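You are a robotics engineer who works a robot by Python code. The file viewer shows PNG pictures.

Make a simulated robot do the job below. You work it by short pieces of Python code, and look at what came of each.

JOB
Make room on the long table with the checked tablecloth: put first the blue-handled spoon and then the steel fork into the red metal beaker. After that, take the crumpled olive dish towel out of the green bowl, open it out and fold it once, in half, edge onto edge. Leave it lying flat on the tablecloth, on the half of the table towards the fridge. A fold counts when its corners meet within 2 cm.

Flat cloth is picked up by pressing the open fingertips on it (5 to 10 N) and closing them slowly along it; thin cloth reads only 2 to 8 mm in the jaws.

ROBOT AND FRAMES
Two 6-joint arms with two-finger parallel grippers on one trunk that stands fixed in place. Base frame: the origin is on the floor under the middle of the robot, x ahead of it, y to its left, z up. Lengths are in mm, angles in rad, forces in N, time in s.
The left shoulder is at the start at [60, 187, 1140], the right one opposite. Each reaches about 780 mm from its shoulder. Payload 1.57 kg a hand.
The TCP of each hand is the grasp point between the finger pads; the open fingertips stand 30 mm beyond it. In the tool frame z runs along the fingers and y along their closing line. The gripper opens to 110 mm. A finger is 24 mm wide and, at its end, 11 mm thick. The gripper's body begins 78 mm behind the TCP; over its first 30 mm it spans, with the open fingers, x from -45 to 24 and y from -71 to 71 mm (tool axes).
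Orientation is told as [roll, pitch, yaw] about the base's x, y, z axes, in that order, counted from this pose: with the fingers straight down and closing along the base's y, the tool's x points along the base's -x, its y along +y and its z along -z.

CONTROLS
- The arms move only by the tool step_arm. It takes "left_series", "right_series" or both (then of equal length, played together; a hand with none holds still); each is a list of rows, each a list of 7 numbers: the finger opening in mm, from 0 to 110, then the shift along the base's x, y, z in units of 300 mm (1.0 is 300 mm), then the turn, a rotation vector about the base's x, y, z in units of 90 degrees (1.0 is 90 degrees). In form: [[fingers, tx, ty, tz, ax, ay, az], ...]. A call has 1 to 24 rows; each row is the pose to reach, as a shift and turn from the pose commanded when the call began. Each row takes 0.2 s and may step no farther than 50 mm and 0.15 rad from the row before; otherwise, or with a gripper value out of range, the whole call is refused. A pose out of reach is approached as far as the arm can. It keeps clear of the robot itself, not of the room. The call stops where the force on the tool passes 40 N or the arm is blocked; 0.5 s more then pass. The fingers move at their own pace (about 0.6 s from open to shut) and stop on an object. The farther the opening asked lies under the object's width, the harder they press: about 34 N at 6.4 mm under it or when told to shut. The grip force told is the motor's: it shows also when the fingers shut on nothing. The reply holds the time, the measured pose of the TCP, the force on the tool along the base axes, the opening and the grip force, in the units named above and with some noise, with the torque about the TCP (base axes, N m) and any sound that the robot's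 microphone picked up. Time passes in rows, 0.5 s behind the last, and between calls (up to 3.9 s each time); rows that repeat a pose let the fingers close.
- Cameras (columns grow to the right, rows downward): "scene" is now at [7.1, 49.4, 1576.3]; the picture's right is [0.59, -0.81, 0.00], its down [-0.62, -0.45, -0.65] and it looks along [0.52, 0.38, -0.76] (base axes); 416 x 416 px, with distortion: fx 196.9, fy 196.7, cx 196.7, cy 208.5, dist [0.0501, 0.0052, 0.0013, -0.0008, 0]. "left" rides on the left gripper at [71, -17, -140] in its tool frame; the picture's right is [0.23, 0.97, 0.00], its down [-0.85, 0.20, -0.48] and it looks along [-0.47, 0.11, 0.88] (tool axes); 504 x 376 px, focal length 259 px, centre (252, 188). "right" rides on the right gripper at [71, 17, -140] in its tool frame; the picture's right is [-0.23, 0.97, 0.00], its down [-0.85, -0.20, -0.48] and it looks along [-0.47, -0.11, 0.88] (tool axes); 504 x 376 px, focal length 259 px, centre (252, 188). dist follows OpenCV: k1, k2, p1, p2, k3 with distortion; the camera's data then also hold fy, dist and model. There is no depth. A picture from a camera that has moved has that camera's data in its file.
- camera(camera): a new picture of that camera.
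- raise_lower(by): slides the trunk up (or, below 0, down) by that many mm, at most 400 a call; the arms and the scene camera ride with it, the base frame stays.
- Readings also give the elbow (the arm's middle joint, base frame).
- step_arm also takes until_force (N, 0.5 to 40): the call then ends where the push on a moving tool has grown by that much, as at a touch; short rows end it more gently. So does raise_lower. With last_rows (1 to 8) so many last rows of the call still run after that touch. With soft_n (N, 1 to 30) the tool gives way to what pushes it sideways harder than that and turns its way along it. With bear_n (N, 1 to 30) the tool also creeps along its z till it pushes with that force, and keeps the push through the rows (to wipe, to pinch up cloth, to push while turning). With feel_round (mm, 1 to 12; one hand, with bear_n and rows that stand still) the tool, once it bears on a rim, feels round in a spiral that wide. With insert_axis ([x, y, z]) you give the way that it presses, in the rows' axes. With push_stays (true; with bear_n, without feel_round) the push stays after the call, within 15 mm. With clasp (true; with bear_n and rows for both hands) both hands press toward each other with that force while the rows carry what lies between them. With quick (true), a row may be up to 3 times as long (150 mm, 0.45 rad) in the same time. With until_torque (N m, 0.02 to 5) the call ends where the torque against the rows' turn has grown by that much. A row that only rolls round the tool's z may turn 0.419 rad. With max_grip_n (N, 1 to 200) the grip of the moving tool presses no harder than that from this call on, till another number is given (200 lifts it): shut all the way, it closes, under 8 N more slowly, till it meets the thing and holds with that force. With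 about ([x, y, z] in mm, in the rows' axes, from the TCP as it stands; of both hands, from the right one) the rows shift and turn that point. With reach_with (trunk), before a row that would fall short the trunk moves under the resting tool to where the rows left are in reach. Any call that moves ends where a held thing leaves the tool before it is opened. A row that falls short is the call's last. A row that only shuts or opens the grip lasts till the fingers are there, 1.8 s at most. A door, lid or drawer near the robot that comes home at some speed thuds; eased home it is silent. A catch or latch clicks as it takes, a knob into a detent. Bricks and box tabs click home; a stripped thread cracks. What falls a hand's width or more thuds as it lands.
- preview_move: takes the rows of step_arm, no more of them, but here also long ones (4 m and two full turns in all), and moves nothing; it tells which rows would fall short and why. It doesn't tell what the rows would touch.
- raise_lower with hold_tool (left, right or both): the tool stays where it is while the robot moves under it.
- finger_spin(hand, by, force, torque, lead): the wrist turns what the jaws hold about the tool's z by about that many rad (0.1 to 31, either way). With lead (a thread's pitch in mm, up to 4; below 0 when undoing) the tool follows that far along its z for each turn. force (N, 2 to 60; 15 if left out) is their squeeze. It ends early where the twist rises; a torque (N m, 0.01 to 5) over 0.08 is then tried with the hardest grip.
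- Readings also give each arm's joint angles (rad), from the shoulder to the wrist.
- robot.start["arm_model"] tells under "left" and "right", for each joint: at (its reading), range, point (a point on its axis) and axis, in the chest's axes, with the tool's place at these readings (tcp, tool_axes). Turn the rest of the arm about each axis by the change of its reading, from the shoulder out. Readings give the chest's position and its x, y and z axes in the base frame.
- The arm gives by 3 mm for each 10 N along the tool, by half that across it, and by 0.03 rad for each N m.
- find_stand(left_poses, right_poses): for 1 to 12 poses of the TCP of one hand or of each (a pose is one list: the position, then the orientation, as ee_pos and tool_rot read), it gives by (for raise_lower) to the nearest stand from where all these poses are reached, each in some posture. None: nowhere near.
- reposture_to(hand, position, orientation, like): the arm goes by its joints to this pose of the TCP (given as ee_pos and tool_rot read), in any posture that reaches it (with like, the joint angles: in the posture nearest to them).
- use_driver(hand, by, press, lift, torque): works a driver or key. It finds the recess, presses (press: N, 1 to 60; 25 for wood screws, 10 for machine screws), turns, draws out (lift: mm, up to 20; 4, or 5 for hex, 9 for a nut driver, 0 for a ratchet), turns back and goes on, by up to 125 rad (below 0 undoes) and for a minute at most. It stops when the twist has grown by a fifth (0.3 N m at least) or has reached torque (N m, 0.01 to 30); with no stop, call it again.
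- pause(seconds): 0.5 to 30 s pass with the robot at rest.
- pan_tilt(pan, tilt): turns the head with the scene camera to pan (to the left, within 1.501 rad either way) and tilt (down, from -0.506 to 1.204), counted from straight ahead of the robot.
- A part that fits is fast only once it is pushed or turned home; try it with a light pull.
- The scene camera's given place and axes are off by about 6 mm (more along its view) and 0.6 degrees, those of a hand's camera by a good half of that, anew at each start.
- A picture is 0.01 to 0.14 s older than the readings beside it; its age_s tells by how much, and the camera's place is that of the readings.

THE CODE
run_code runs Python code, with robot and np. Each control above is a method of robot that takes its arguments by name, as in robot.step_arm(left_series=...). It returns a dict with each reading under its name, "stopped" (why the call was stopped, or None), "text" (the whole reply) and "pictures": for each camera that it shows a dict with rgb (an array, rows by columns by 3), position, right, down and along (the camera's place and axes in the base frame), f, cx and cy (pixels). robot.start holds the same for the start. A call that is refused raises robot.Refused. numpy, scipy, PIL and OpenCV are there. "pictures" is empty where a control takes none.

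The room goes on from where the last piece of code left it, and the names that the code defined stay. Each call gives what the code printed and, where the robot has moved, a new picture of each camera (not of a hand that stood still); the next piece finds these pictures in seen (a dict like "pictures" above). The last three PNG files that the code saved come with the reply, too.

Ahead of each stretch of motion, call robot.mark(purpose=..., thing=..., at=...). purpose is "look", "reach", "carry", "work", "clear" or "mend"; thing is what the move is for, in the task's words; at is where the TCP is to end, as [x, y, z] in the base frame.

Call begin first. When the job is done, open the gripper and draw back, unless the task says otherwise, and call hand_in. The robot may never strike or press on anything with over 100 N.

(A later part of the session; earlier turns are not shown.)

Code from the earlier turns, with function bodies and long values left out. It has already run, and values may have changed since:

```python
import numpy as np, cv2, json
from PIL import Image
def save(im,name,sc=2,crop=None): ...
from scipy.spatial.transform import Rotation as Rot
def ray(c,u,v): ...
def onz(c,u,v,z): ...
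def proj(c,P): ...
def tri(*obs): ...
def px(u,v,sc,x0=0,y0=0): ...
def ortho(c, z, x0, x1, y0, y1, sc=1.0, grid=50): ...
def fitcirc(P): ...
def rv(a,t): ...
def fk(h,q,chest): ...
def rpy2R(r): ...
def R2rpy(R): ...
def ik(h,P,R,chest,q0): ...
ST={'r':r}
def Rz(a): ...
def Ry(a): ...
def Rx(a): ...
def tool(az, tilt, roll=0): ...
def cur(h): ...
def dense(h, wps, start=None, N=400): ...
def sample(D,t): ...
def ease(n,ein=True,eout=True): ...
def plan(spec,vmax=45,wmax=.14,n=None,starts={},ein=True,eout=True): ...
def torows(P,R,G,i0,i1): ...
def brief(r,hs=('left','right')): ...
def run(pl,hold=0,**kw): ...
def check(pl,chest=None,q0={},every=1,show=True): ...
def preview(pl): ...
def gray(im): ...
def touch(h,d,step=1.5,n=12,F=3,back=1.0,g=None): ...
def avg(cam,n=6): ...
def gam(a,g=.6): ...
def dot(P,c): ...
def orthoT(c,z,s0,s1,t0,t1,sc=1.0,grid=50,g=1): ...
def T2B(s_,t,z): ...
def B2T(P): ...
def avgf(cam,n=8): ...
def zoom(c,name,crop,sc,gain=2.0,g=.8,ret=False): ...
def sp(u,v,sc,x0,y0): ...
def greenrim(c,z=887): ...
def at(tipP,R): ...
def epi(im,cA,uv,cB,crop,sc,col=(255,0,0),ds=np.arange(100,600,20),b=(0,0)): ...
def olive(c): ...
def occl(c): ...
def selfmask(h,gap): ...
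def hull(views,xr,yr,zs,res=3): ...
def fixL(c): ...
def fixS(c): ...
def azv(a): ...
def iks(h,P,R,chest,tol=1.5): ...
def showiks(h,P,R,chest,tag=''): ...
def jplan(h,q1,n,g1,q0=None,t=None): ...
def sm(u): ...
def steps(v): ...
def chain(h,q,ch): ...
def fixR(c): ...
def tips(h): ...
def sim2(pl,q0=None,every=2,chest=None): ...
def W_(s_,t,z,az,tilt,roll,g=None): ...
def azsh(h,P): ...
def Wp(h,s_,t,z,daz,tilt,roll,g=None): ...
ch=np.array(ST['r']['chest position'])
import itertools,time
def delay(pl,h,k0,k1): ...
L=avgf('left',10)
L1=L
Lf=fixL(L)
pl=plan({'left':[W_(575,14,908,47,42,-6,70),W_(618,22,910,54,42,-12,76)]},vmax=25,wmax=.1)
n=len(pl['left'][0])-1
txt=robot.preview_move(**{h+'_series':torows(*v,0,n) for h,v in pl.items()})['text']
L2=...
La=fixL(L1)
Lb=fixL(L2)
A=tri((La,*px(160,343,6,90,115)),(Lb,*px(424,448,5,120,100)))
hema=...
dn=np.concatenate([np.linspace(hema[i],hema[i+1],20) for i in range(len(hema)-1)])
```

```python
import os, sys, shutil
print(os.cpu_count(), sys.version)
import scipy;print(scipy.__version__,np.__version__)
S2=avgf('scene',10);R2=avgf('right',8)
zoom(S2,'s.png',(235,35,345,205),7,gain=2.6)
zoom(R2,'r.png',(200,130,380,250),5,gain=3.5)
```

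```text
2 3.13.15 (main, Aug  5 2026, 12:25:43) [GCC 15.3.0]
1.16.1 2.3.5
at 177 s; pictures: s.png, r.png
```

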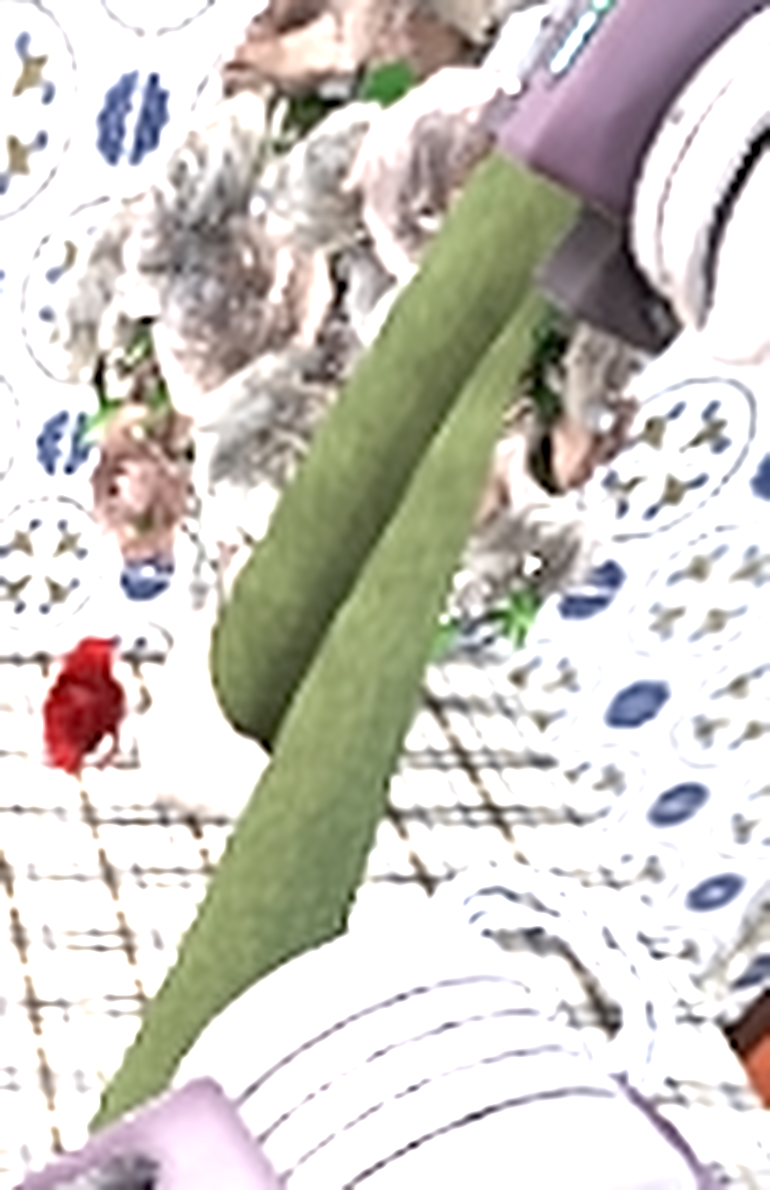

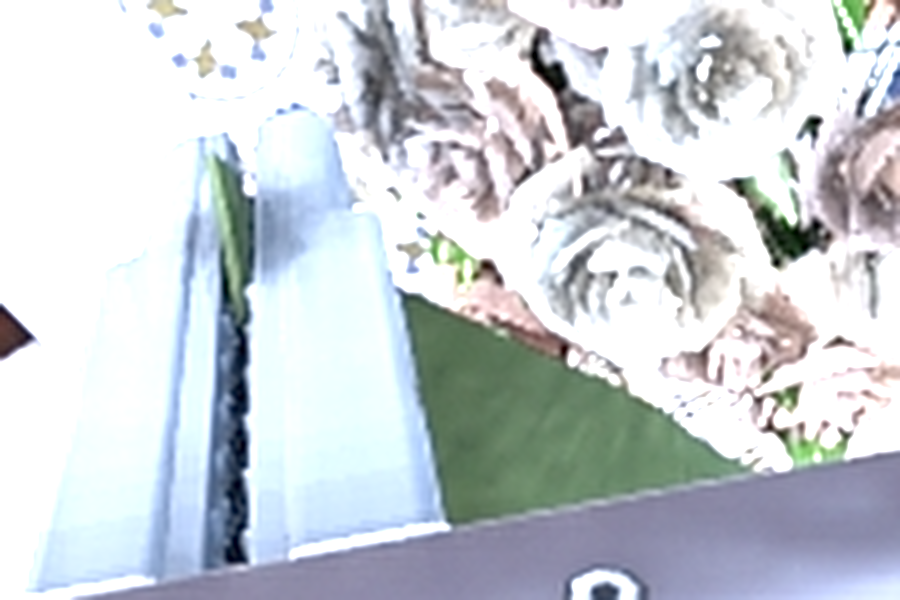

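```python
from scipy.linalg import solveh_banded
import scipy.sparse as sp
from scipy.spatial import cKDTree
class Cloth:
    def __init__(s,Lx=505,Ly=265,nx=21,ny=12,Lb=25,diag=0,k=3e5):
        s.nx,s.ny=nx,ny;u,v=np.meshgrid(np.linspace(0,Lx,nx),np.linspace(0,Ly,ny),indexing='ij')
        s.uv=np.c_[u.ravel(),v.ravel()];N=s.N=nx*ny;I=lambda i,j:i*ny+j;s.I=I;T=[]
        for i in range(nx-1):
            for j in range(ny-1):
                a,b,c,d=I(i,j),I(i+1,j),I(i+1,j+1),I(i,j+1)
                f=diag if diag<2 else (i+j)%2
                T+=[(a,b,c),(a,c,d)] if f==0 else [(a,b,d),(b,c,d)]
        s.T=T=np.array(T);ed={}
        for t in T:
            for q in range(3): ed.setdefault(tuple(sorted((t[q],t[(q+1)%3]))),[]).append(t[(q+2)%3])
        s.E=np.array(list(ed));s.l0=np.linalg.norm(s.uv[s.E[:,0]]-s.uv[s.E[:,1]],axis=1)
        ar=Lx*Ly/len(T);s.w=np.bincount(T.ravel(),minlength=N)*ar/3;s.k=k
        Q=np.zeros((N,N));cot=lambda a,b:a@b/abs(a[0]*b[1]-a[1]*b[0])
        for (a,b),o in ed.items():
            if len(o)==2:
                x0,x1,x2,x3=s.uv[[a,b,*o]];e0=x1-x0
                c1,c2,c3,c4=cot(e0,x2-x0),cot(e0,x3-x0),cot(-e0,x2-x1),cot(-e0,x3-x1)
                K=np.array([c3+c4,c1+c2,-c1-c3,-c2-c4]);ii=[a,b,*o];Q[np.ix_(ii,ii)]+=np.outer(K,K)/(2*ar)
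        s.Q=sp.csr_matrix(Q*Lb**3);s.bw=bw=3*(2*ny+2)+2
        Q3=np.kron(Q*Lb**3,np.eye(3));s.ab0=np.zeros((bw+1,3*N))
        for d in range(bw+1): s.ab0[d,:3*N-d]=np.diag(Q3,-d)
        a,b=s.E.T;r,c=np.meshgrid(range(3),range(3),indexing='ij')
        R_=np.stack([3*a[:,None,None]+r,3*b[:,None,None]+r,3*b[:,None,None]+r]);C_=np.stack([3*a[:,None,None]+c,3*b[:,None,None]+c,3*a[:,None,None]+c])
        s.mk=(R_>=C_);s.ix=((R_-C_)*3*N+C_)[s.mk];s.v=np.zeros((N,3));s.anc=None;s.mu=.6
    def step(s,pins,dt=.03,damp=3.,its=3,table=None,ext=None):
        m=s.w/9810/dt**2;x0=s.x;y=x0+dt*s.v/(1+damp*dt);x=x0.copy();a,b=s.E.T;N=s.N
        for it in range(its):
            d=x[a]-x[b];l=np.linalg.norm(d,axis=1);n=d/l[:,None];f=(s.k*(l-s.l0))[:,None]*n
            g=m[:,None]*(x-y)+s.Q@x;g[:,2]+=s.w;D=np.repeat(m[:,None],3,1)
            for c in range(3): g[:,c]+=np.bincount(a,f[:,c],N)-np.bincount(b,f[:,c],N)
            for ii,P in pins: g[ii]+=1e6*(x[ii]-P);D[ii]+=1e6
            if table is not None:
                pen=table-x[:,2];c=pen>-.02;kn=2e3;fn=np.where(pen>0,kn*pen,0);g[:,2]-=fn;D[c,2]+=kn
                u=x[:,:2]-x0[:,:2];kf=s.mu*np.minimum(fn,20*s.w)/np.maximum(np.linalg.norm(u,axis=1),.02);g[:,:2]+=kf[:,None]*u;D[:,:2]+=kf[:,None]
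            if ext is not None: ext(x,g,D)
            nn=n[:,:,None]*n[:,None,:];H=s.k*(nn+np.maximum(1-s.l0/l,0)[:,None,None]*(np.eye(3)-nn))
            ab=s.ab0+np.bincount(s.ix,np.stack([H,H,-H])[s.mk],s.ab0.size).reshape(s.ab0.shape);ab[0]+=D.ravel()
            dx=-solveh_banded(ab,g.ravel(),lower=True,check_finite=False).reshape(-1,3)
            mx=np.abs(dx).max();x=x+dx*min(1,25/mx)
        s.v=(x-x0)/dt;s.x=x
def flatE(c,tip,R,uv=None):
    # E = uv(0,0); u (long hem) along tool -x, v (short hem) along tool z
    uv=c.uv if uv is None else uv
    return tip+np.outer(14-uv[:,0],R[:,0])+np.outer(uv[:,1]-25,R[:,2])
def pinE(c,tip,R):
    ii=np.array([c.I(0,0),c.I(1,0),c.I(0,1),c.I(1,1)]);return (ii,flatE(c,tip,R,c.uv[ii]))
def hem(c): return c.x[[c.I(c.nx-1,j) for j in range(c.ny)]]
def rep(c,tag=''):
    h=hem(c);d=h[1]-h[0];d2=h[2]-h[0]
    print(tag,'A',B2T(h[0]).round(),'az %.0f %.0f'%(np.degrees(np.arctan2(d[1],d[0])),np.degrees(np.arctan2(d2[1],d2[0]))),'mid',B2T(h[4]).round(),'C',B2T(h[-1]).round(),'D',B2T(c.x[c.I(0,c.ny-1)]).round(),'v %.0f'%np.abs(c.v).max())
tipE=tips('right');RE=cur('right')[1];CS={}
t0=time.time()
for Lb in (18,28):
  for dg in (0,1):
    c=Cloth(Lb=Lb,diag=dg);c.x=flatE(c,tipE,RE)
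    for i in range(200): c.step([pinE(c,tipE,RE)],its=2)
    rep(c,(Lb,dg));CS[Lb,dg]=c
print(time.time()-t0)
```

```text
(18, 0) A [603.  80. 937.] az 108 108 mid [520. 126. 927.] C [624. 231. 875.] D [ 605.   21. 1239.] v 249
(18, 1) A [480.  65. 948.] az 43 41 mid [502. 151. 929.] C [659. 144. 875.] D [ 614.  353. 1296.] v 0
(28, 0) A [578.  41. 943.] az 63 63 mid [543. 129. 924.] C [609. 254. 877.] D [ 519.  144. 1202.] v 0
(28, 1) A [417.  59. 967.] az -17 -18 mid [495. 104. 932.] C [636. 173. 870.] D [ 642.  357. 1307.] v 1
3.020411729812622
at 177 s; pictures: none, as the robot has not moved
```

```python
zoom(L2,'l.png',(270,145,335,175),16,gain=3.0)
zoom(L1,'l2.png',(205,135,260,175),16,gain=2.2)
for u,v in [(850,280),(870,278),(900,282)]:
    C=tri((La,*px(927,262,6,90,115)),(Lb:=fixL(L2),*px(u,v,5,120,100)));print(C,B2T(C[0]))
```

```text
(array([562. , 281.5, 828.5]), [3.4, 3.4]) [536.7505 158.581  828.5   ]
(array([551.4, 272.4, 835.1]), [3.7, 3.7]) [536.8856 144.6116 835.1   ]
(array([537.5, 260.4, 844.7]), [3.3, 3.3]) [537.114  126.2501 844.7   ]
at 177 s; pictures: l.png, l2.png
```

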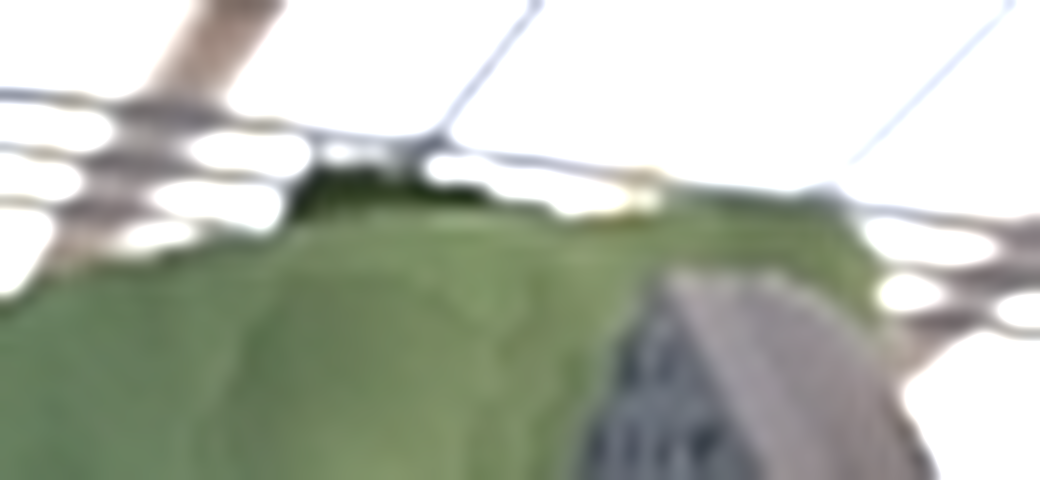

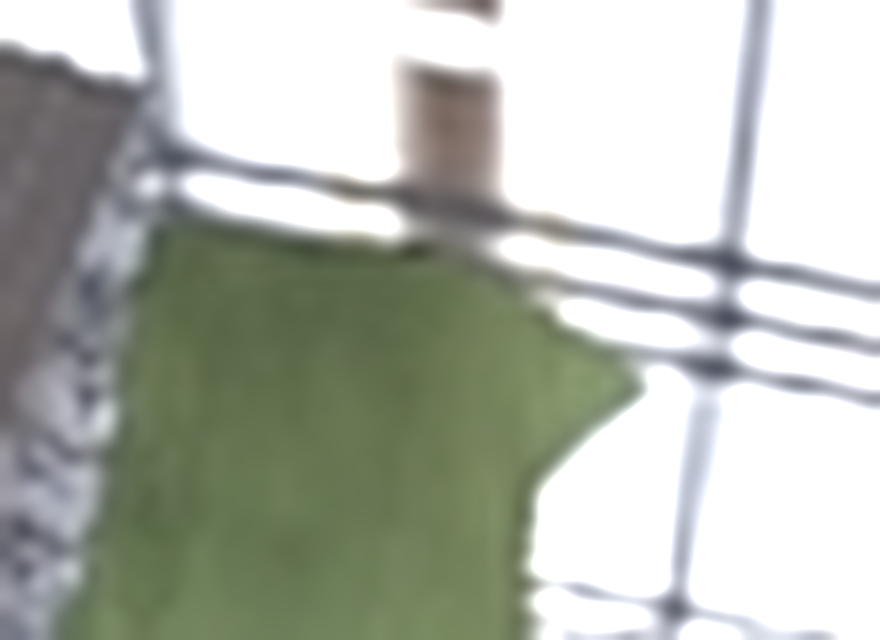

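```python
hm=np.array([T2B(*p) for p in [(651,85,909),(633,69,911),(617,62,902),(601,46,894),(578,44,886),(556,54,879)]])
def render(c,cam,crop,sc,name=None,base=None,al=.55):
    im=zoom(cam,'',crop,sc,gain=1.8,ret=True).copy() if base is None else base;ov=im.copy()
    uv=(proj(cam,c.x)-np.array(crop[:2])+.5)*sc;dep=np.linalg.norm(c.x[c.T].mean(1)-cam['position'],axis=1)
    for k in np.argsort(-dep):
        t=c.T[k];n=np.cross(c.x[t[1]]-c.x[t[0]],c.x[t[2]]-c.x[t[0]]);n/=np.linalg.norm(n);f=n@(c.x[t[0]]-cam['position'])/dep[k]
        col=(np.array([255,120,60]) if f>0 else np.array([80,140,255]))*(.35+.65*abs(f))
        if np.abs(uv[t]).max()<6000: cv2.fillConvexPoly(ov,uv[t].astype(np.int32),col.tolist())
    im=(al*ov+(1-al)*im).astype(np.uint8)
    if name: Image.fromarray(im).save(name)
    return im
Sf=fixS(S2);CS={};ims=[]
for Lb in (13,20,28):
  for dg in (0,1,2):
    c=Cloth(Lx=526,Ly=267,Lb=Lb,diag=dg);c.x=flatE(c,tipE,RE)
    hi=np.array([c.I(c.nx-1,j) for j in range(6)]);Di=c.I(0,c.ny-1)
    def ext(x,g,D,k=300): g[hi]+=k*(x[hi]-hm);D[hi]+=k
    def ext0(x,g,D): g[Di]+=-3000*T2B(1,0,0)+3000*T2B(0,0,0)
    for i in range(40): c.step([pinE(c,tipE,RE)],its=2,damp=8,ext=ext0)
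    for i in range(100): c.step([pinE(c,tipE,RE)],its=2,damp=8,ext=ext)
    for i in range(200): c.step([pinE(c,tipE,RE)],its=2,damp=8)
    rep(c,(Lb,dg));CS[Lb,dg]=c;ims.append(render(c,Sf,(235,45,335,225),3))
Image.fromarray(np.vstack([np.hstack(ims[:5]),np.hstack(ims[5:]+[ims[0]*0])])).save('s.png')
```

```text
(13, 0) A [526.  93. 915.] az 64 65 mid [545. 130. 906.] C [594. 177. 854.] D [ 593.  125. 1194.] v 0
(13, 1) A [621. 120. 911.] az 140 138 mid [526. 120. 906.] C [600. 214. 853.] D [ 626.   51. 1258.] v 0
(13, 2) A [634. 129. 912.] az 146 145 mid [539. 118. 904.] C [599. 209. 852.] D [ 534.  149. 1222.] v 1
(20, 0) A [478.  57. 927.] az 13 11 mid [539. 123. 903.] C [628. 194. 853.] D [ 546.  104. 1200.] v 2
(20, 1) A [598.  57. 918.] az 91 90 mid [527. 122. 905.] C [599. 228. 853.] D [ 681.   41. 1272.] v 0
(20, 2) A [638.  85. 916.] az 115 114 mid [547. 117. 903.] C [594. 220. 852.] D [ 520.  116. 1232.] v 0
(28, 0) A [583.  40. 922.] az 65 65 mid [544. 127. 903.] C [605. 255. 857.] D [ 513.  145. 1203.] v 0
(28, 1) A [518.  12. 933.] az 42 42 mid [516. 105. 907.] C [601. 233. 853.] D [ 749.   77. 1288.] v 0
(28, 2) A [573.  19. 927.] az 57 57 mid [547. 110. 904.] C [595. 255. 856.] D [ 576.   75. 1232.] v 0
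at 177 s; pictures: s.png
```

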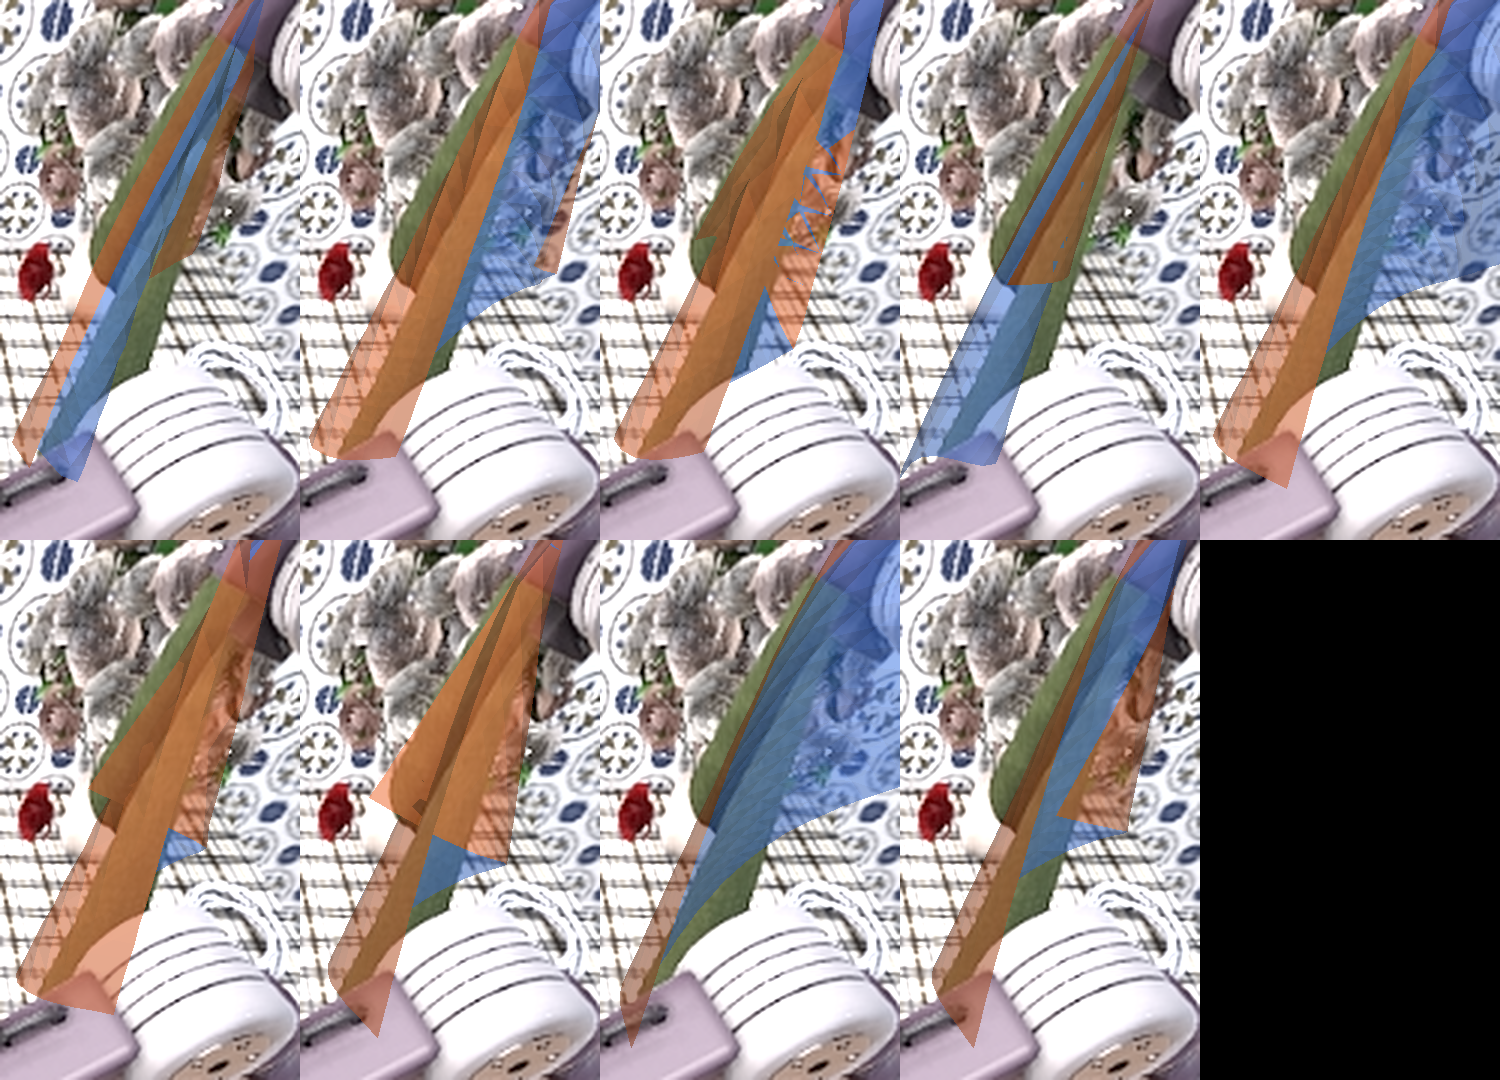

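```python
import copy
def selfcol(c,rad=11,k=150):
    W=sp.vstack([sp.eye(c.N),sp.csr_matrix((np.full(2*len(c.E),.5),(np.repeat(np.arange(len(c.E)),2),c.E.ravel())),shape=(len(c.E),c.N))]).tocsr();U=W@c.uv;WT=W.T.tocsr()
    def ext(x,g,D):
        p=W@x;pr=cKDTree(p).query_pairs(rad,output_type='ndarray')
        if len(pr)==0: return
        pr=pr[np.linalg.norm(U[pr[:,0]]-U[pr[:,1]],axis=1)>30]
        if len(pr)==0: return
        d=p[pr[:,0]]-p[pr[:,1]];l=np.linalg.norm(d,axis=1)+1e-9;f=(k*(rad-l)/l)[:,None]*d;F=np.zeros_like(p);np.add.at(F,pr[:,0],f);np.add.at(F,pr[:,1],-f)
        g-=WT@F;D+=(WT@(k*np.bincount(pr.ravel(),minlength=len(p))))[:,None]*.6
    return ext
def mv(c,R0,R1,tip0,tip1,n=40,settle=80,ext=None,table=None):
    rv=Rot.from_matrix(R1@R0.T).as_rotvec()
    for i in range(n+settle):
        f=min(1,(i+1)/n);f=f*f*(3-2*f);c.step([pinE(c,tip0+f*(tip1-tip0),Rot.from_rotvec(f*rv).as_matrix()@R0)],its=2,damp=6,ext=ext,table=table)
CS={};ims=[];t0=time.time()
for Lb in (13,18,24):
  for dg in (0,1,2):
    c=Cloth(Lx=526,Ly=267,Lb=Lb,diag=dg);c.x=flatE(c,tipE,RE);sc_=selfcol(c);c.sc=sc_
    hi=np.array([c.I(c.nx-1,j) for j in range(6)]);Di=c.I(0,c.ny-1);Dp=T2B(625,200,1170)
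    def ext(x,g,D,k=200): g[hi]+=k*(x[hi]-hm);D[hi]+=k;g[Di]+=k*(x[Di]-Dp);D[Di]+=k;sc_(x,g,D)
    for i in range(120): c.step([pinE(c,tipE,RE)],its=2,damp=15,ext=ext)
    for i in range(200): c.step([pinE(c,tipE,RE)],its=2,damp=8,ext=sc_)
    rep(c,(Lb,dg));CS[Lb,dg]=c;ims.append(render(c,Sf,(235,45,335,225),3))
Image.fromarray(np.vstack([np.hstack(ims[:5]),np.hstack(ims[5:]+[ims[0]*0])])).save('s.png');print(time.time()-t0)
```

```text
(13, 0) A [595. 119. 909.] az 138 136 mid [523. 147. 905.] C [621. 169. 853.] D [ 579.  110. 1219.] v 3
(13, 1) A [622. 120. 911.] az 140 138 mid [526. 120. 906.] C [599. 214. 853.] D [ 624.   52. 1260.] v 0
(13, 2) A [626.  98. 915.] az 127 126 mid [534. 121. 905.] C [598. 196. 851.] D [ 599.  119. 1219.] v 1
(18, 0) A [601.  98. 913.] az 108 108 mid [515. 141. 905.] C [611. 181. 850.] D [ 570.   87. 1222.] v 48
(18, 1) A [611.  74. 916.] az 103 103 mid [528. 123. 905.] C [598. 223. 853.] D [ 667.   39. 1270.] v 1
(18, 2) A [640. 100. 914.] az 127 126 mid [544. 113. 904.] C [590. 221. 853.] D [ 527.  121. 1227.] v 0
(24, 0) A [665.  92. 918.] az 116 116 mid [573. 118. 903.] C [555. 239. 856.] D [ 575.  163. 1192.] v 1
(24, 1) A [558.  26. 926.] az 63 63 mid [524. 114. 905.] C [600. 236. 854.] D [ 698.   49. 1275.] v 0
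(24, 2) A [621.  52. 920.] az 92 92 mid [548. 113. 904.] C [586. 240. 854.] D [ 570.  144. 1214.] v 0
12.429159879684448
at 177 s; pictures: s.png
```

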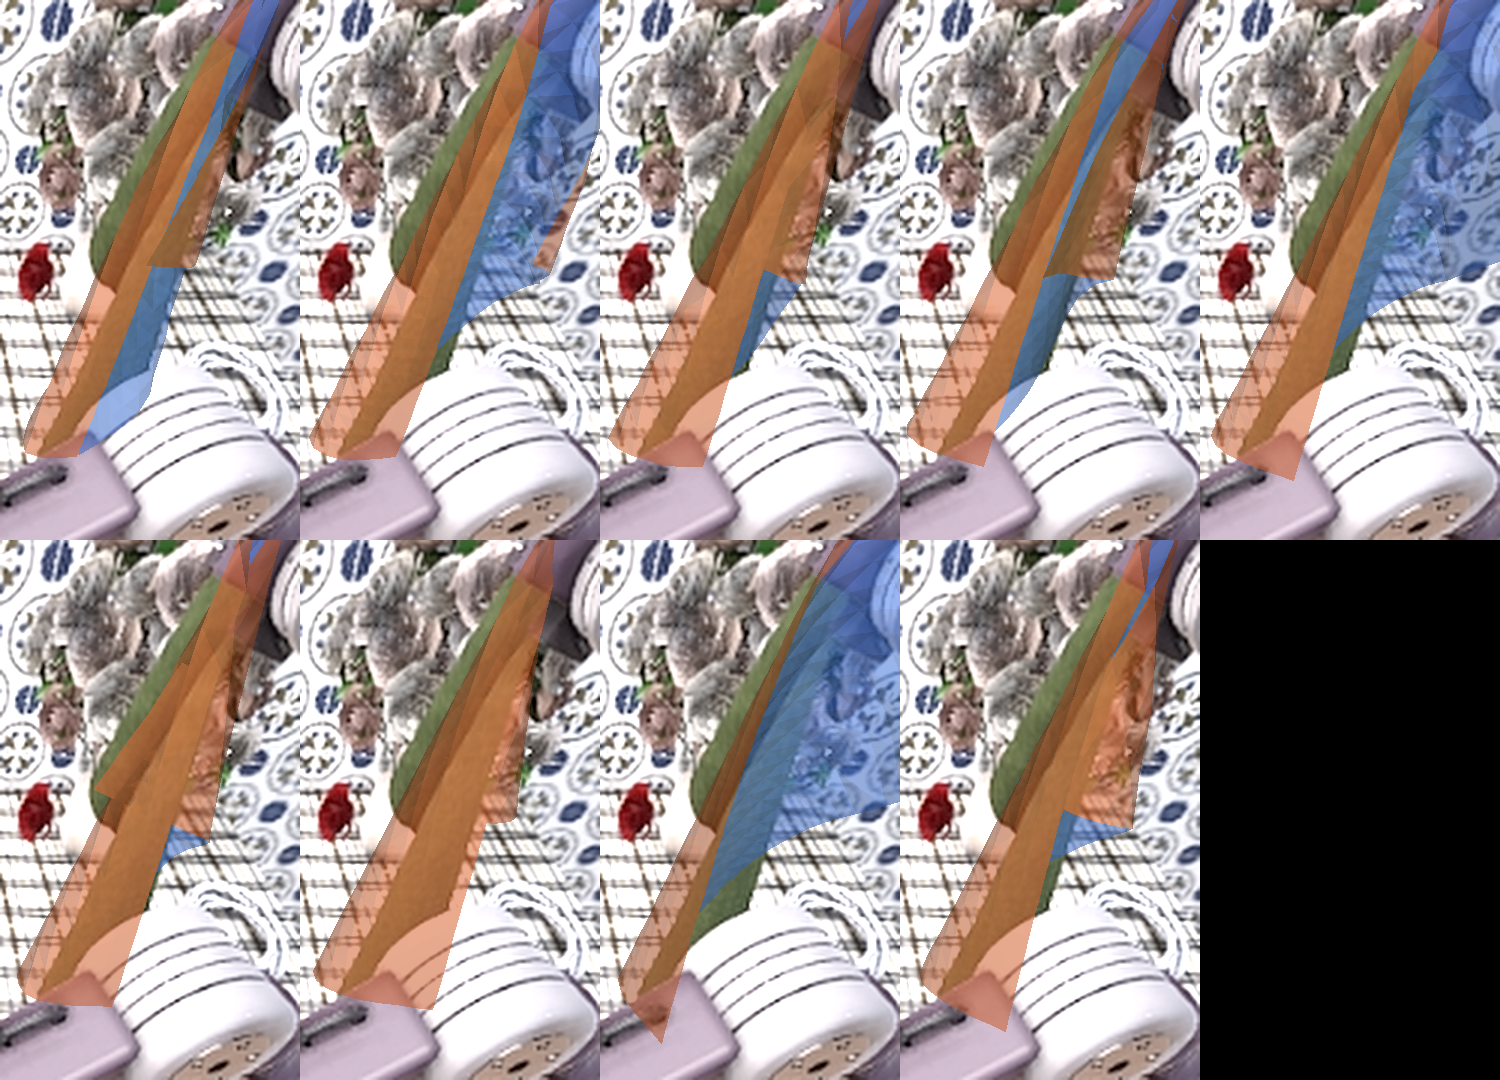

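```python
def azA(c): h=hem(c);d=h[2]-h[0];return np.degrees(np.arctan2(d[1],d[0]))
keys=[(13,0),(13,2),(18,0),(18,2),(24,0)]
t0=time.time()
for nm,(az,ti,ro) in dict(now=(40,82,160),r120=(40,82,120),r80=(40,82,80),r200=(40,82,205),t55=(40,55,160),t55r110=(40,55,110),t55r70=(40,55,70),t105=(40,105,160),y0=(0,82,160)).items():
    out=[]
    for kx in keys:
        c=copy.copy(CS[kx]);c.x=c.x.copy();mv(c,RE,tool(az,ti,ro),tipE,tipE,n=40,settle=70,ext=c.sc)
        out.append('%4.0f (%3.0f,%3.0f)'%(azA(c),*B2T(hem(c)[0])[:2]))
    print('%-8s'%nm,' | '.join(out))
print(time.time()-t0)
```

```text
now       138 (596,120) |  124 (624, 97) |  120 (633,118) |  125 (638, 99) |  115 (664, 92)
r120      126 (575,118) |  157 (651,149) |  103 (585,109) |  169 (682,152) |   18 (630, 54)
r80       124 (569,121) |  126 (655,107) |  107 (595,116) |  165 (682,140) |  100 (729, 73)
r200     -175 (688,165) | -176 (707,176) |  159 (714,155) |  174 (723,154) |  142 (723,129)
t55      -157 (643,185) | -124 (626,197) | -118 (609,225) | -139 (658,196) | -152 (674,215)
t55r110  -135 (621,190) | -128 (624,201) | -144 (627,200) | -134 (646,199) | -153 (672,215)
t55r70   -156 (628,172) | -130 (621,201) |  161 (639,154) | -136 (646,208) | -151 (666,225)
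t105       84 (554,138) |   96 (583, 97) |   74 (582,103) |   88 (583, 85) |  122 (677,111)
y0         97 (565,127) |   89 (580, 89) |   81 (592,102) |   87 (588, 83) |   75 (600, 62)
22.91209125518799
at 177 s; pictures: none, as the robot has not moved
```

```python
def topv(cs,tip,cell=250,sc=.62):
    im=np.full((cell,cell,3),255,np.uint8);o=B2T(tip)
    f=lambda P:np.array([[cell/2+(B2T(p)[0]-o[0])*sc,cell/2-(B2T(p)[1]-o[1])*sc] for p in P]).astype(np.int32)
    cols=[(220,0,0),(0,150,0),(0,0,220),(200,140,0),(150,0,180)]
    for c,col in zip(cs,cols):
        h=f(hem(c));cv2.polylines(im,[h],False,col,2);cv2.circle(im,tuple(h[0]),5,col,-1)
        g=f(c.x[[c.I(i,c.ny-1) for i in range(c.nx)]]);cv2.polylines(im,[g],False,tuple(int(170+k/3) for k in col),1)
    cv2.drawMarker(im,(cell//2,cell//2),(0,0,0),cv2.MARKER_CROSS,10);cv2.rectangle(im,(0,0),(cell-1,cell-1),(0,0,0));return im
ims=[];t0=time.time()
for seq in ([82,95,105,115,125,140],[82,65,50,35,20,5]):
    cs=[copy.copy(CS[k]) for k in keys];Rp=RE;row=[]
    for ti in seq:
        Rn=tool(40,ti,160)
        for c in cs: mv(c,Rp,Rn,tipE,tipE,n=20,settle=60,ext=c.sc)
        Rp=Rn;im=topv(cs,tipE);cv2.putText(im,str(ti),(5,20),0,.6,(0,0,0),2);row.append(im)
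        print(ti,' | '.join('%4.0f (%3.0f,%3.0f,%3.0f)'%(azA(c),*B2T(hem(c)[0])) for c in cs))
    ims.append(np.hstack(row))
Image.fromarray(np.vstack(ims)).save('s.png');print(time.time()-t0)
```

```text
82  137 (596,120,909) |  124 (624, 97,915) |  118 (632,115,912) |  125 (639,100,914) |  115 (664, 92,918)
95  106 (569,127,909) |   94 (587, 89,915) |   89 (604,104,911) |   91 (595, 83,914) |  118 (665,105,919)
105   87 (556,137,910) |   95 (581, 97,915) |   79 (586,104,913) |   86 (581, 85,916) |  120 (676,108,924)
115   72 (548,152,913) |  111 (595,103,915) |   87 (591,109,916) |  101 (595, 90,917) |  126 (697,116,931)
125   61 (547,159,917) |  131 (613,115,917) |  123 (625,130,921) |  110 (607, 88,919) |  138 (723,138,938)
140  -10 (526,210,925) |  140 (630,118,920) |  161 (644,176,927) |  127 (639, 99,922) |  139 (757,152,952)
82  137 (596,120,909) |  124 (624, 97,915) |  118 (632,115,912) |  125 (639,100,914) |  115 (664, 92,918)
65 -158 (644,161,924) | -172 (669,153,930) | -169 (665,182,928) |  177 (689,141,932) |  166 (699,145,932)
50 -158 (647,179,935) | -105 (606,204,944) |  -96 (581,226,937) | -127 (647,212,947) | -138 (656,235,943)
35 -106 (584,222,941) |  -75 (562,213,959) |  -35 (520,179,943) | -111 (623,240,963) | -104 (593,265,952)
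20 -107 (586,210,942) |  -47 (506,186,968) |    0 (520,134,943) |  -78 (523,230,970) | -100 (557,277,956)
5 -108 (593,189,946) |  -35 (474,153,979) |   21 (512, 89,954) |    2 (490,115,976) |  151 (631,234,954)
24.887685537338257
at 177 s; pictures: s.png
```

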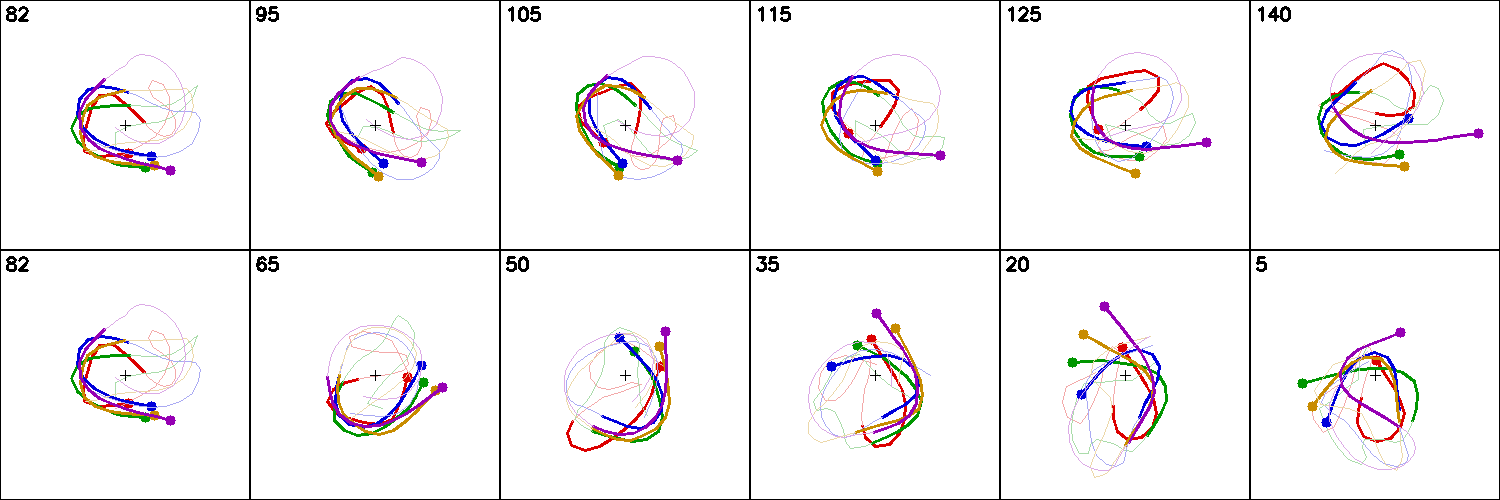

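```python
qL0=np.array(ST['r']['left_joint angles']);qR0=np.array(ST['r']['right_joint angles'])
res=[];t0=time.time()
for dz,ex,ey,raz,rt in itertools.product((-60,0,100,200),(560,620,680),(60,140,220,300),(40,20,0),(112,)):
    c=np.array(ch,float)+[0,0,dz]
    E1=np.array([ex,ey,1416.]);Rr_=tool(raz,rt,160)
    if np.linalg.norm(E1-273*Rr_[:,2]-c-[59,-187,0])>533: continue
    sol=[ik('right',at(E1,Rr_),Rr_,c,q0_) for q0_ in ([-.7,.6,0,.8,0,-.3,-2.8],[-.7,.6,0,.8,-1.5,.5,-1.3],[-.7,.6,0,.8,1.3,-.5,2.2])]
    sol=[a for a in sol if a[1]<1.5]
    if not sol: continue
    qr=sol[0][0]
    A1=E1+Rz(raz-40)@(T2B(0,-80,-503)-T2B(0,0,0))
    for mis,lt in itertools.product((35,),(40,50,60)):
        Rl=tool(raz+52-mis,lt,0);P=at(A1+20*Rl[:,2],Rl)
        ql,el=ik('left',P,Rl,c,[-.3,.7,0,2.1,1.5,-.7,-.3])
        g=np.linalg.norm(chain('left',ql,c)[:,None]-chain('right',qr,c)[None],axis=2).min()
        res.append((round(g),dz,B2T(E1)[:2].round().tolist(),raz,rt,lt,round(el,1),ql[[0,1,3,4,5,6]].round(2).tolist(),[a[0][[0,1,3,4,5,6]].round(2).tolist() for a in sol[:1]]))
res.sort(key=lambda a:-a[0])
for r_ in [r_ for r_ in res if r_[6]<2][:25]: print(r_)
print(time.time()-t0)
print(robot.find_stand(right_poses=[[490,215,1446,0,0,0]])['text'])
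```

```text
(154, -60, [782.0, 106.0], 20, 112, 50, 0.0, [-0.61, 1.0, 1.24, 2.03, -0.94, -1.17], [[-0.4, 0.48, 1.24, 0.09, -0.53, -2.89]])
(147, 0, [782.0, 106.0], 20, 112, 50, 0.0, [-0.61, 1.14, 1.21, 1.95, -0.9, -1.04], [[-0.4, 0.51, 1.43, 0.06, -0.75, -2.86]])
(143, -60, [782.0, 106.0], 20, 112, 40, 0.0, [-0.55, 0.98, 1.15, 2.29, -0.92, -1.45], [[-0.4, 0.48, 1.24, 0.09, -0.53, -2.89]])
(141, 100, [660.0, 209.0], 40, 112, 50, 1.9, [-0.38, 1.48, 0.9, 2.0, -0.96, -0.97], [[-0.52, 0.92, 1.06, -0.23, -0.82, -2.57]])
(133, -60, [721.0, 158.0], 20, 112, 60, 0.0, [-0.51, 0.93, 1.58, 1.59, -0.91, -0.75], [[-0.56, 0.65, 0.94, -2.68, 0.46, -0.15]])
(132, -60, [744.0, 60.0], 20, 112, 50, 0.0, [-0.69, 0.85, 1.57, 1.94, -0.92, -0.93], [[-0.46, 0.27, 1.56, 0.17, -0.65, -2.97]])
(131, 0, [721.0, 158.0], 20, 112, 60, 0.0, [-0.51, 1.1, 1.52, 1.51, -0.92, -0.62], [[-0.56, 0.65, 1.18, -2.82, 0.68, 0.02]])
(130, 0, [782.0, 106.0], 20, 112, 40, 0.0, [-0.55, 1.1, 1.15, 2.22, -0.84, -1.32], [[-0.4, 0.51, 1.43, 0.06, -0.75, -2.86]])
(127, 200, [782.0, 106.0], 0, 112, 60, 0.0, [-0.53, 1.7, 1.16, 0.98, -0.87, -0.28], [[-0.59, 0.95, 1.47, -2.58, 1.34, -0.04]])
(126, 0, [660.0, 209.0], 40, 112, 40, 0.0, [-0.32, 1.14, 1.06, 2.27, -0.95, -1.29], [[-0.52, 0.86, 0.79, -0.35, -0.5, -2.41]])
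(123, -60, [782.0, 106.0], 0, 112, 60, 0.0, [-0.53, 0.84, 1.81, 1.15, -0.77, -0.52], [[-0.59, 0.6, 1.03, -2.25, 0.73, -0.64]])
(123, -60, [721.0, 158.0], 20, 112, 50, 0.0, [-0.46, 0.87, 1.52, 1.83, -0.79, -1.03], [[-0.56, 0.65, 0.94, -2.68, 0.46, -0.15]])
(119, 100, [660.0, 209.0], 40, 112, 40, 0.0, [-0.32, 1.42, 0.89, 2.21, -0.88, -1.19], [[-0.52, 0.92, 1.06, -0.23, -0.82, -2.57]])
(117, -60, [744.0, 60.0], 20, 112, 40, 0.0, [-0.62, 0.81, 1.51, 2.18, -0.85, -1.21], [[-0.46, 0.27, 1.56, 0.17, -0.65, -2.97]])
(117, 0, [744.0, 60.0], 20, 112, 50, 0.0, [-0.69, 1.01, 1.54, 1.85, -0.89, -0.79], [[-0.46, 0.32, 1.73, 0.14, -0.87, -2.92]])
(117, 0, [721.0, 158.0], 20, 112, 50, 0.0, [-0.46, 1.02, 1.49, 1.71, -0.76, -0.86], [[-0.56, 0.65, 1.18, -2.82, 0.68, 0.02]])
(116, 200, [660.0, 209.0], 20, 112, 60, 0.0, [-0.33, 1.71, 1.1, 1.18, -0.89, -0.36], [[-0.7, 1.14, 1.04, -2.77, 1.04, 0.02]])
(115, -60, [682.0, 112.0], 20, 112, 60, 0.0, [-0.59, 0.82, 1.86, 1.53, -0.96, -0.54], [[-0.64, 0.43, 1.32, -2.67, 0.63, -0.15]])
(115, -60, [782.0, 106.0], 0, 112, 50, 0.0, [-0.48, 0.78, 1.73, 1.46, -0.57, -0.87], [[-0.59, 0.6, 1.03, -2.25, 0.73, -0.64]])
(114, -60, [721.0, 158.0], 20, 112, 40, 0.0, [-0.4, 0.85, 1.42, 2.17, -0.73, -1.39], [[-0.56, 0.65, 0.94, -2.68, 0.46, -0.15]])
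(114, 0, [782.0, 106.0], 0, 112, 60, 0.0, [-0.53, 1.02, 1.75, 1.05, -0.82, -0.37], [[-0.59, 0.62, 1.25, -2.41, 0.89, -0.41]])
(111, -60, [621.0, 163.0], 40, 112, 40, 0.0, [-0.36, 0.82, 1.49, 2.22, -0.91, -1.16], [[-0.59, 0.59, 1.05, -0.23, -0.46, -2.54]])
(111, 0, [621.0, 163.0], 40, 112, 50, 0.0, [-0.43, 1.02, 1.5, 1.93, -0.94, -0.79], [[-0.59, 0.61, 1.26, -0.16, -0.69, -2.63]])
(109, -60, [705.0, 14.0], 20, 112, 50, 0.0, [-0.79, 0.74, 1.82, 1.91, -0.93, -0.74], [[-0.55, 0.09, 1.8, -2.86, 0.73, 0.06]])
(109, 100, [782.0, 106.0], 0, 112, 60, 0.0, [-0.53, 1.34, 1.54, 0.97, -0.88, -0.25], [[-0.59, 0.74, 1.44, -2.53, 1.14, -0.18]])
22.362337350845337
by: None
at 177 s; pictures: scene
```

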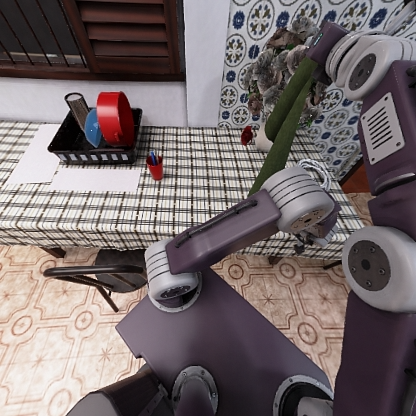

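```python
for z in (1150,1250,1330,1400,1450,1500,1550):
    print(z,robot.find_stand(right_poses=[[380,-150,z,0,0,0]])['text'])
ims=[];t0=time.time()
for seq in ([(40,82,160),(45,65,160),(55,50,140),(70,40,120),(80,30,110),(90,25,100)],[(40,82,160),(40,82,190),(40,82,220),(40,82,250),(40,82,280),(40,82,200)],[(40,82,160),(40,65,160),(40,65,190),(40,60,220),(40,60,250),(40,60,280)]):
    cs=[copy.copy(CS[k]) for k in keys];Rp=RE;row=[]
    for a in seq:
        Rn=tool(*a)
        for c in cs: mv(c,Rp,Rn,tipE,tipE,n=20,settle=60,ext=c.sc)
        Rp=Rn;im=topv(cs,tipE);cv2.putText(im,str(a),(5,20),0,.6,(0,0,0),2);row.append(im)
        print(a,' | '.join('%4.0f (%3.0f,%3.0f,%3.0f)'%(azA(c),*B2T(hem(c)[0])) for c in cs))
    ims.append(np.hstack(row))
Image.fromarray(np.vstack(ims)).save('s.png');print(time.time()-t0)
```

```text
1150 by: 0.0
1250 by: 100.0
1330 by: 200.0
1400 by: 300.0
1450 by: 300.0
1500 by: 300.0
1550 by: 300.0
(40, 82, 160)  137 (596,120,909) |  124 (624, 97,915) |  118 (632,115,912) |  125 (639,100,914) |  115 (664, 92,918)
(45, 65, 160) -153 (644,166,924) | -167 (670,160,930) | -162 (663,190,928) | -178 (691,150,932) |  171 (700,154,932)
(55, 50, 140) -113 (598,214,936) |  -91 (595,209,946) |  -82 (565,221,938) | -113 (633,224,949) | -121 (631,247,945)
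(70, 40, 120)  -82 (557,209,942) |  -54 (552,195,956) |  -33 (516,175,944) |  -82 (578,236,960) |  -83 (562,253,951)
(80, 30, 110)  -58 (537,190,945) |  -26 (531,170,965) |   18 (523,109,948) |  -54 (532,221,969) |  -49 (501,219,955)
(90, 25, 100)  -39 (528,169,946) |    3 (524,130,967) |   51 (554, 80,948) |  -34 (506,199,974) |  -26 (477,173,956)
(40, 82, 160)  137 (596,120,909) |  124 (624, 97,915) |  118 (632,115,912) |  125 (639,100,914) |  115 (664, 92,918)
(40, 82, 190)  157 (645,126,912) |  149 (675,133,916) |  121 (669,120,915) |  140 (681,120,917) |  132 (685,113,918)
(40, 82, 220) -165 (682,173,924) | -170 (699,182,929) |  137 (720,132,927) |  179 (728,167,933) |  144 (734,132,931)
(40, 82, 250) -172 (685,164,928) | -167 (700,192,935) |  165 (728,166,935) | -176 (733,180,940) |  142 (746,131,938)
(40, 82, 280)  180 (683,155,933) | -172 (699,189,940) | -168 (714,182,942) |   66 (702, 57,940) |  111 (762, 84,951)
(40, 82, 200) -166 (678,173,921) | -165 (694,181,926) |  167 (706,168,924) |   56 (678, 42,927) |   29 (657, 48,923)
(40, 82, 160)  137 (596,120,909) |  124 (624, 97,915) |  118 (632,115,912) |  125 (639,100,914) |  115 (664, 92,918)
(40, 65, 160) -158 (644,161,924) | -172 (669,153,930) | -169 (665,182,928) |  177 (689,141,932) |  166 (699,145,932)
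(40, 65, 190) -148 (650,166,924) | -165 (676,156,930) | -168 (668,186,926) | -175 (689,146,931) |  161 (704,136,931)
(40, 60, 220) -124 (638,186,930) | -141 (663,185,937) | -141 (650,205,932) | -146 (676,193,939) | -173 (705,187,938)
(40, 60, 250) -123 (642,188,935) | -138 (663,196,941) | -139 (650,211,937) | -135 (671,208,944) | -166 (702,196,942)
(40, 60, 280) -125 (645,192,940) | -139 (664,199,947) | -144 (659,218,944) | -127 (666,214,950) | -164 (702,203,948)
31.415923357009888
at 177 s; pictures: scene, s.png
```

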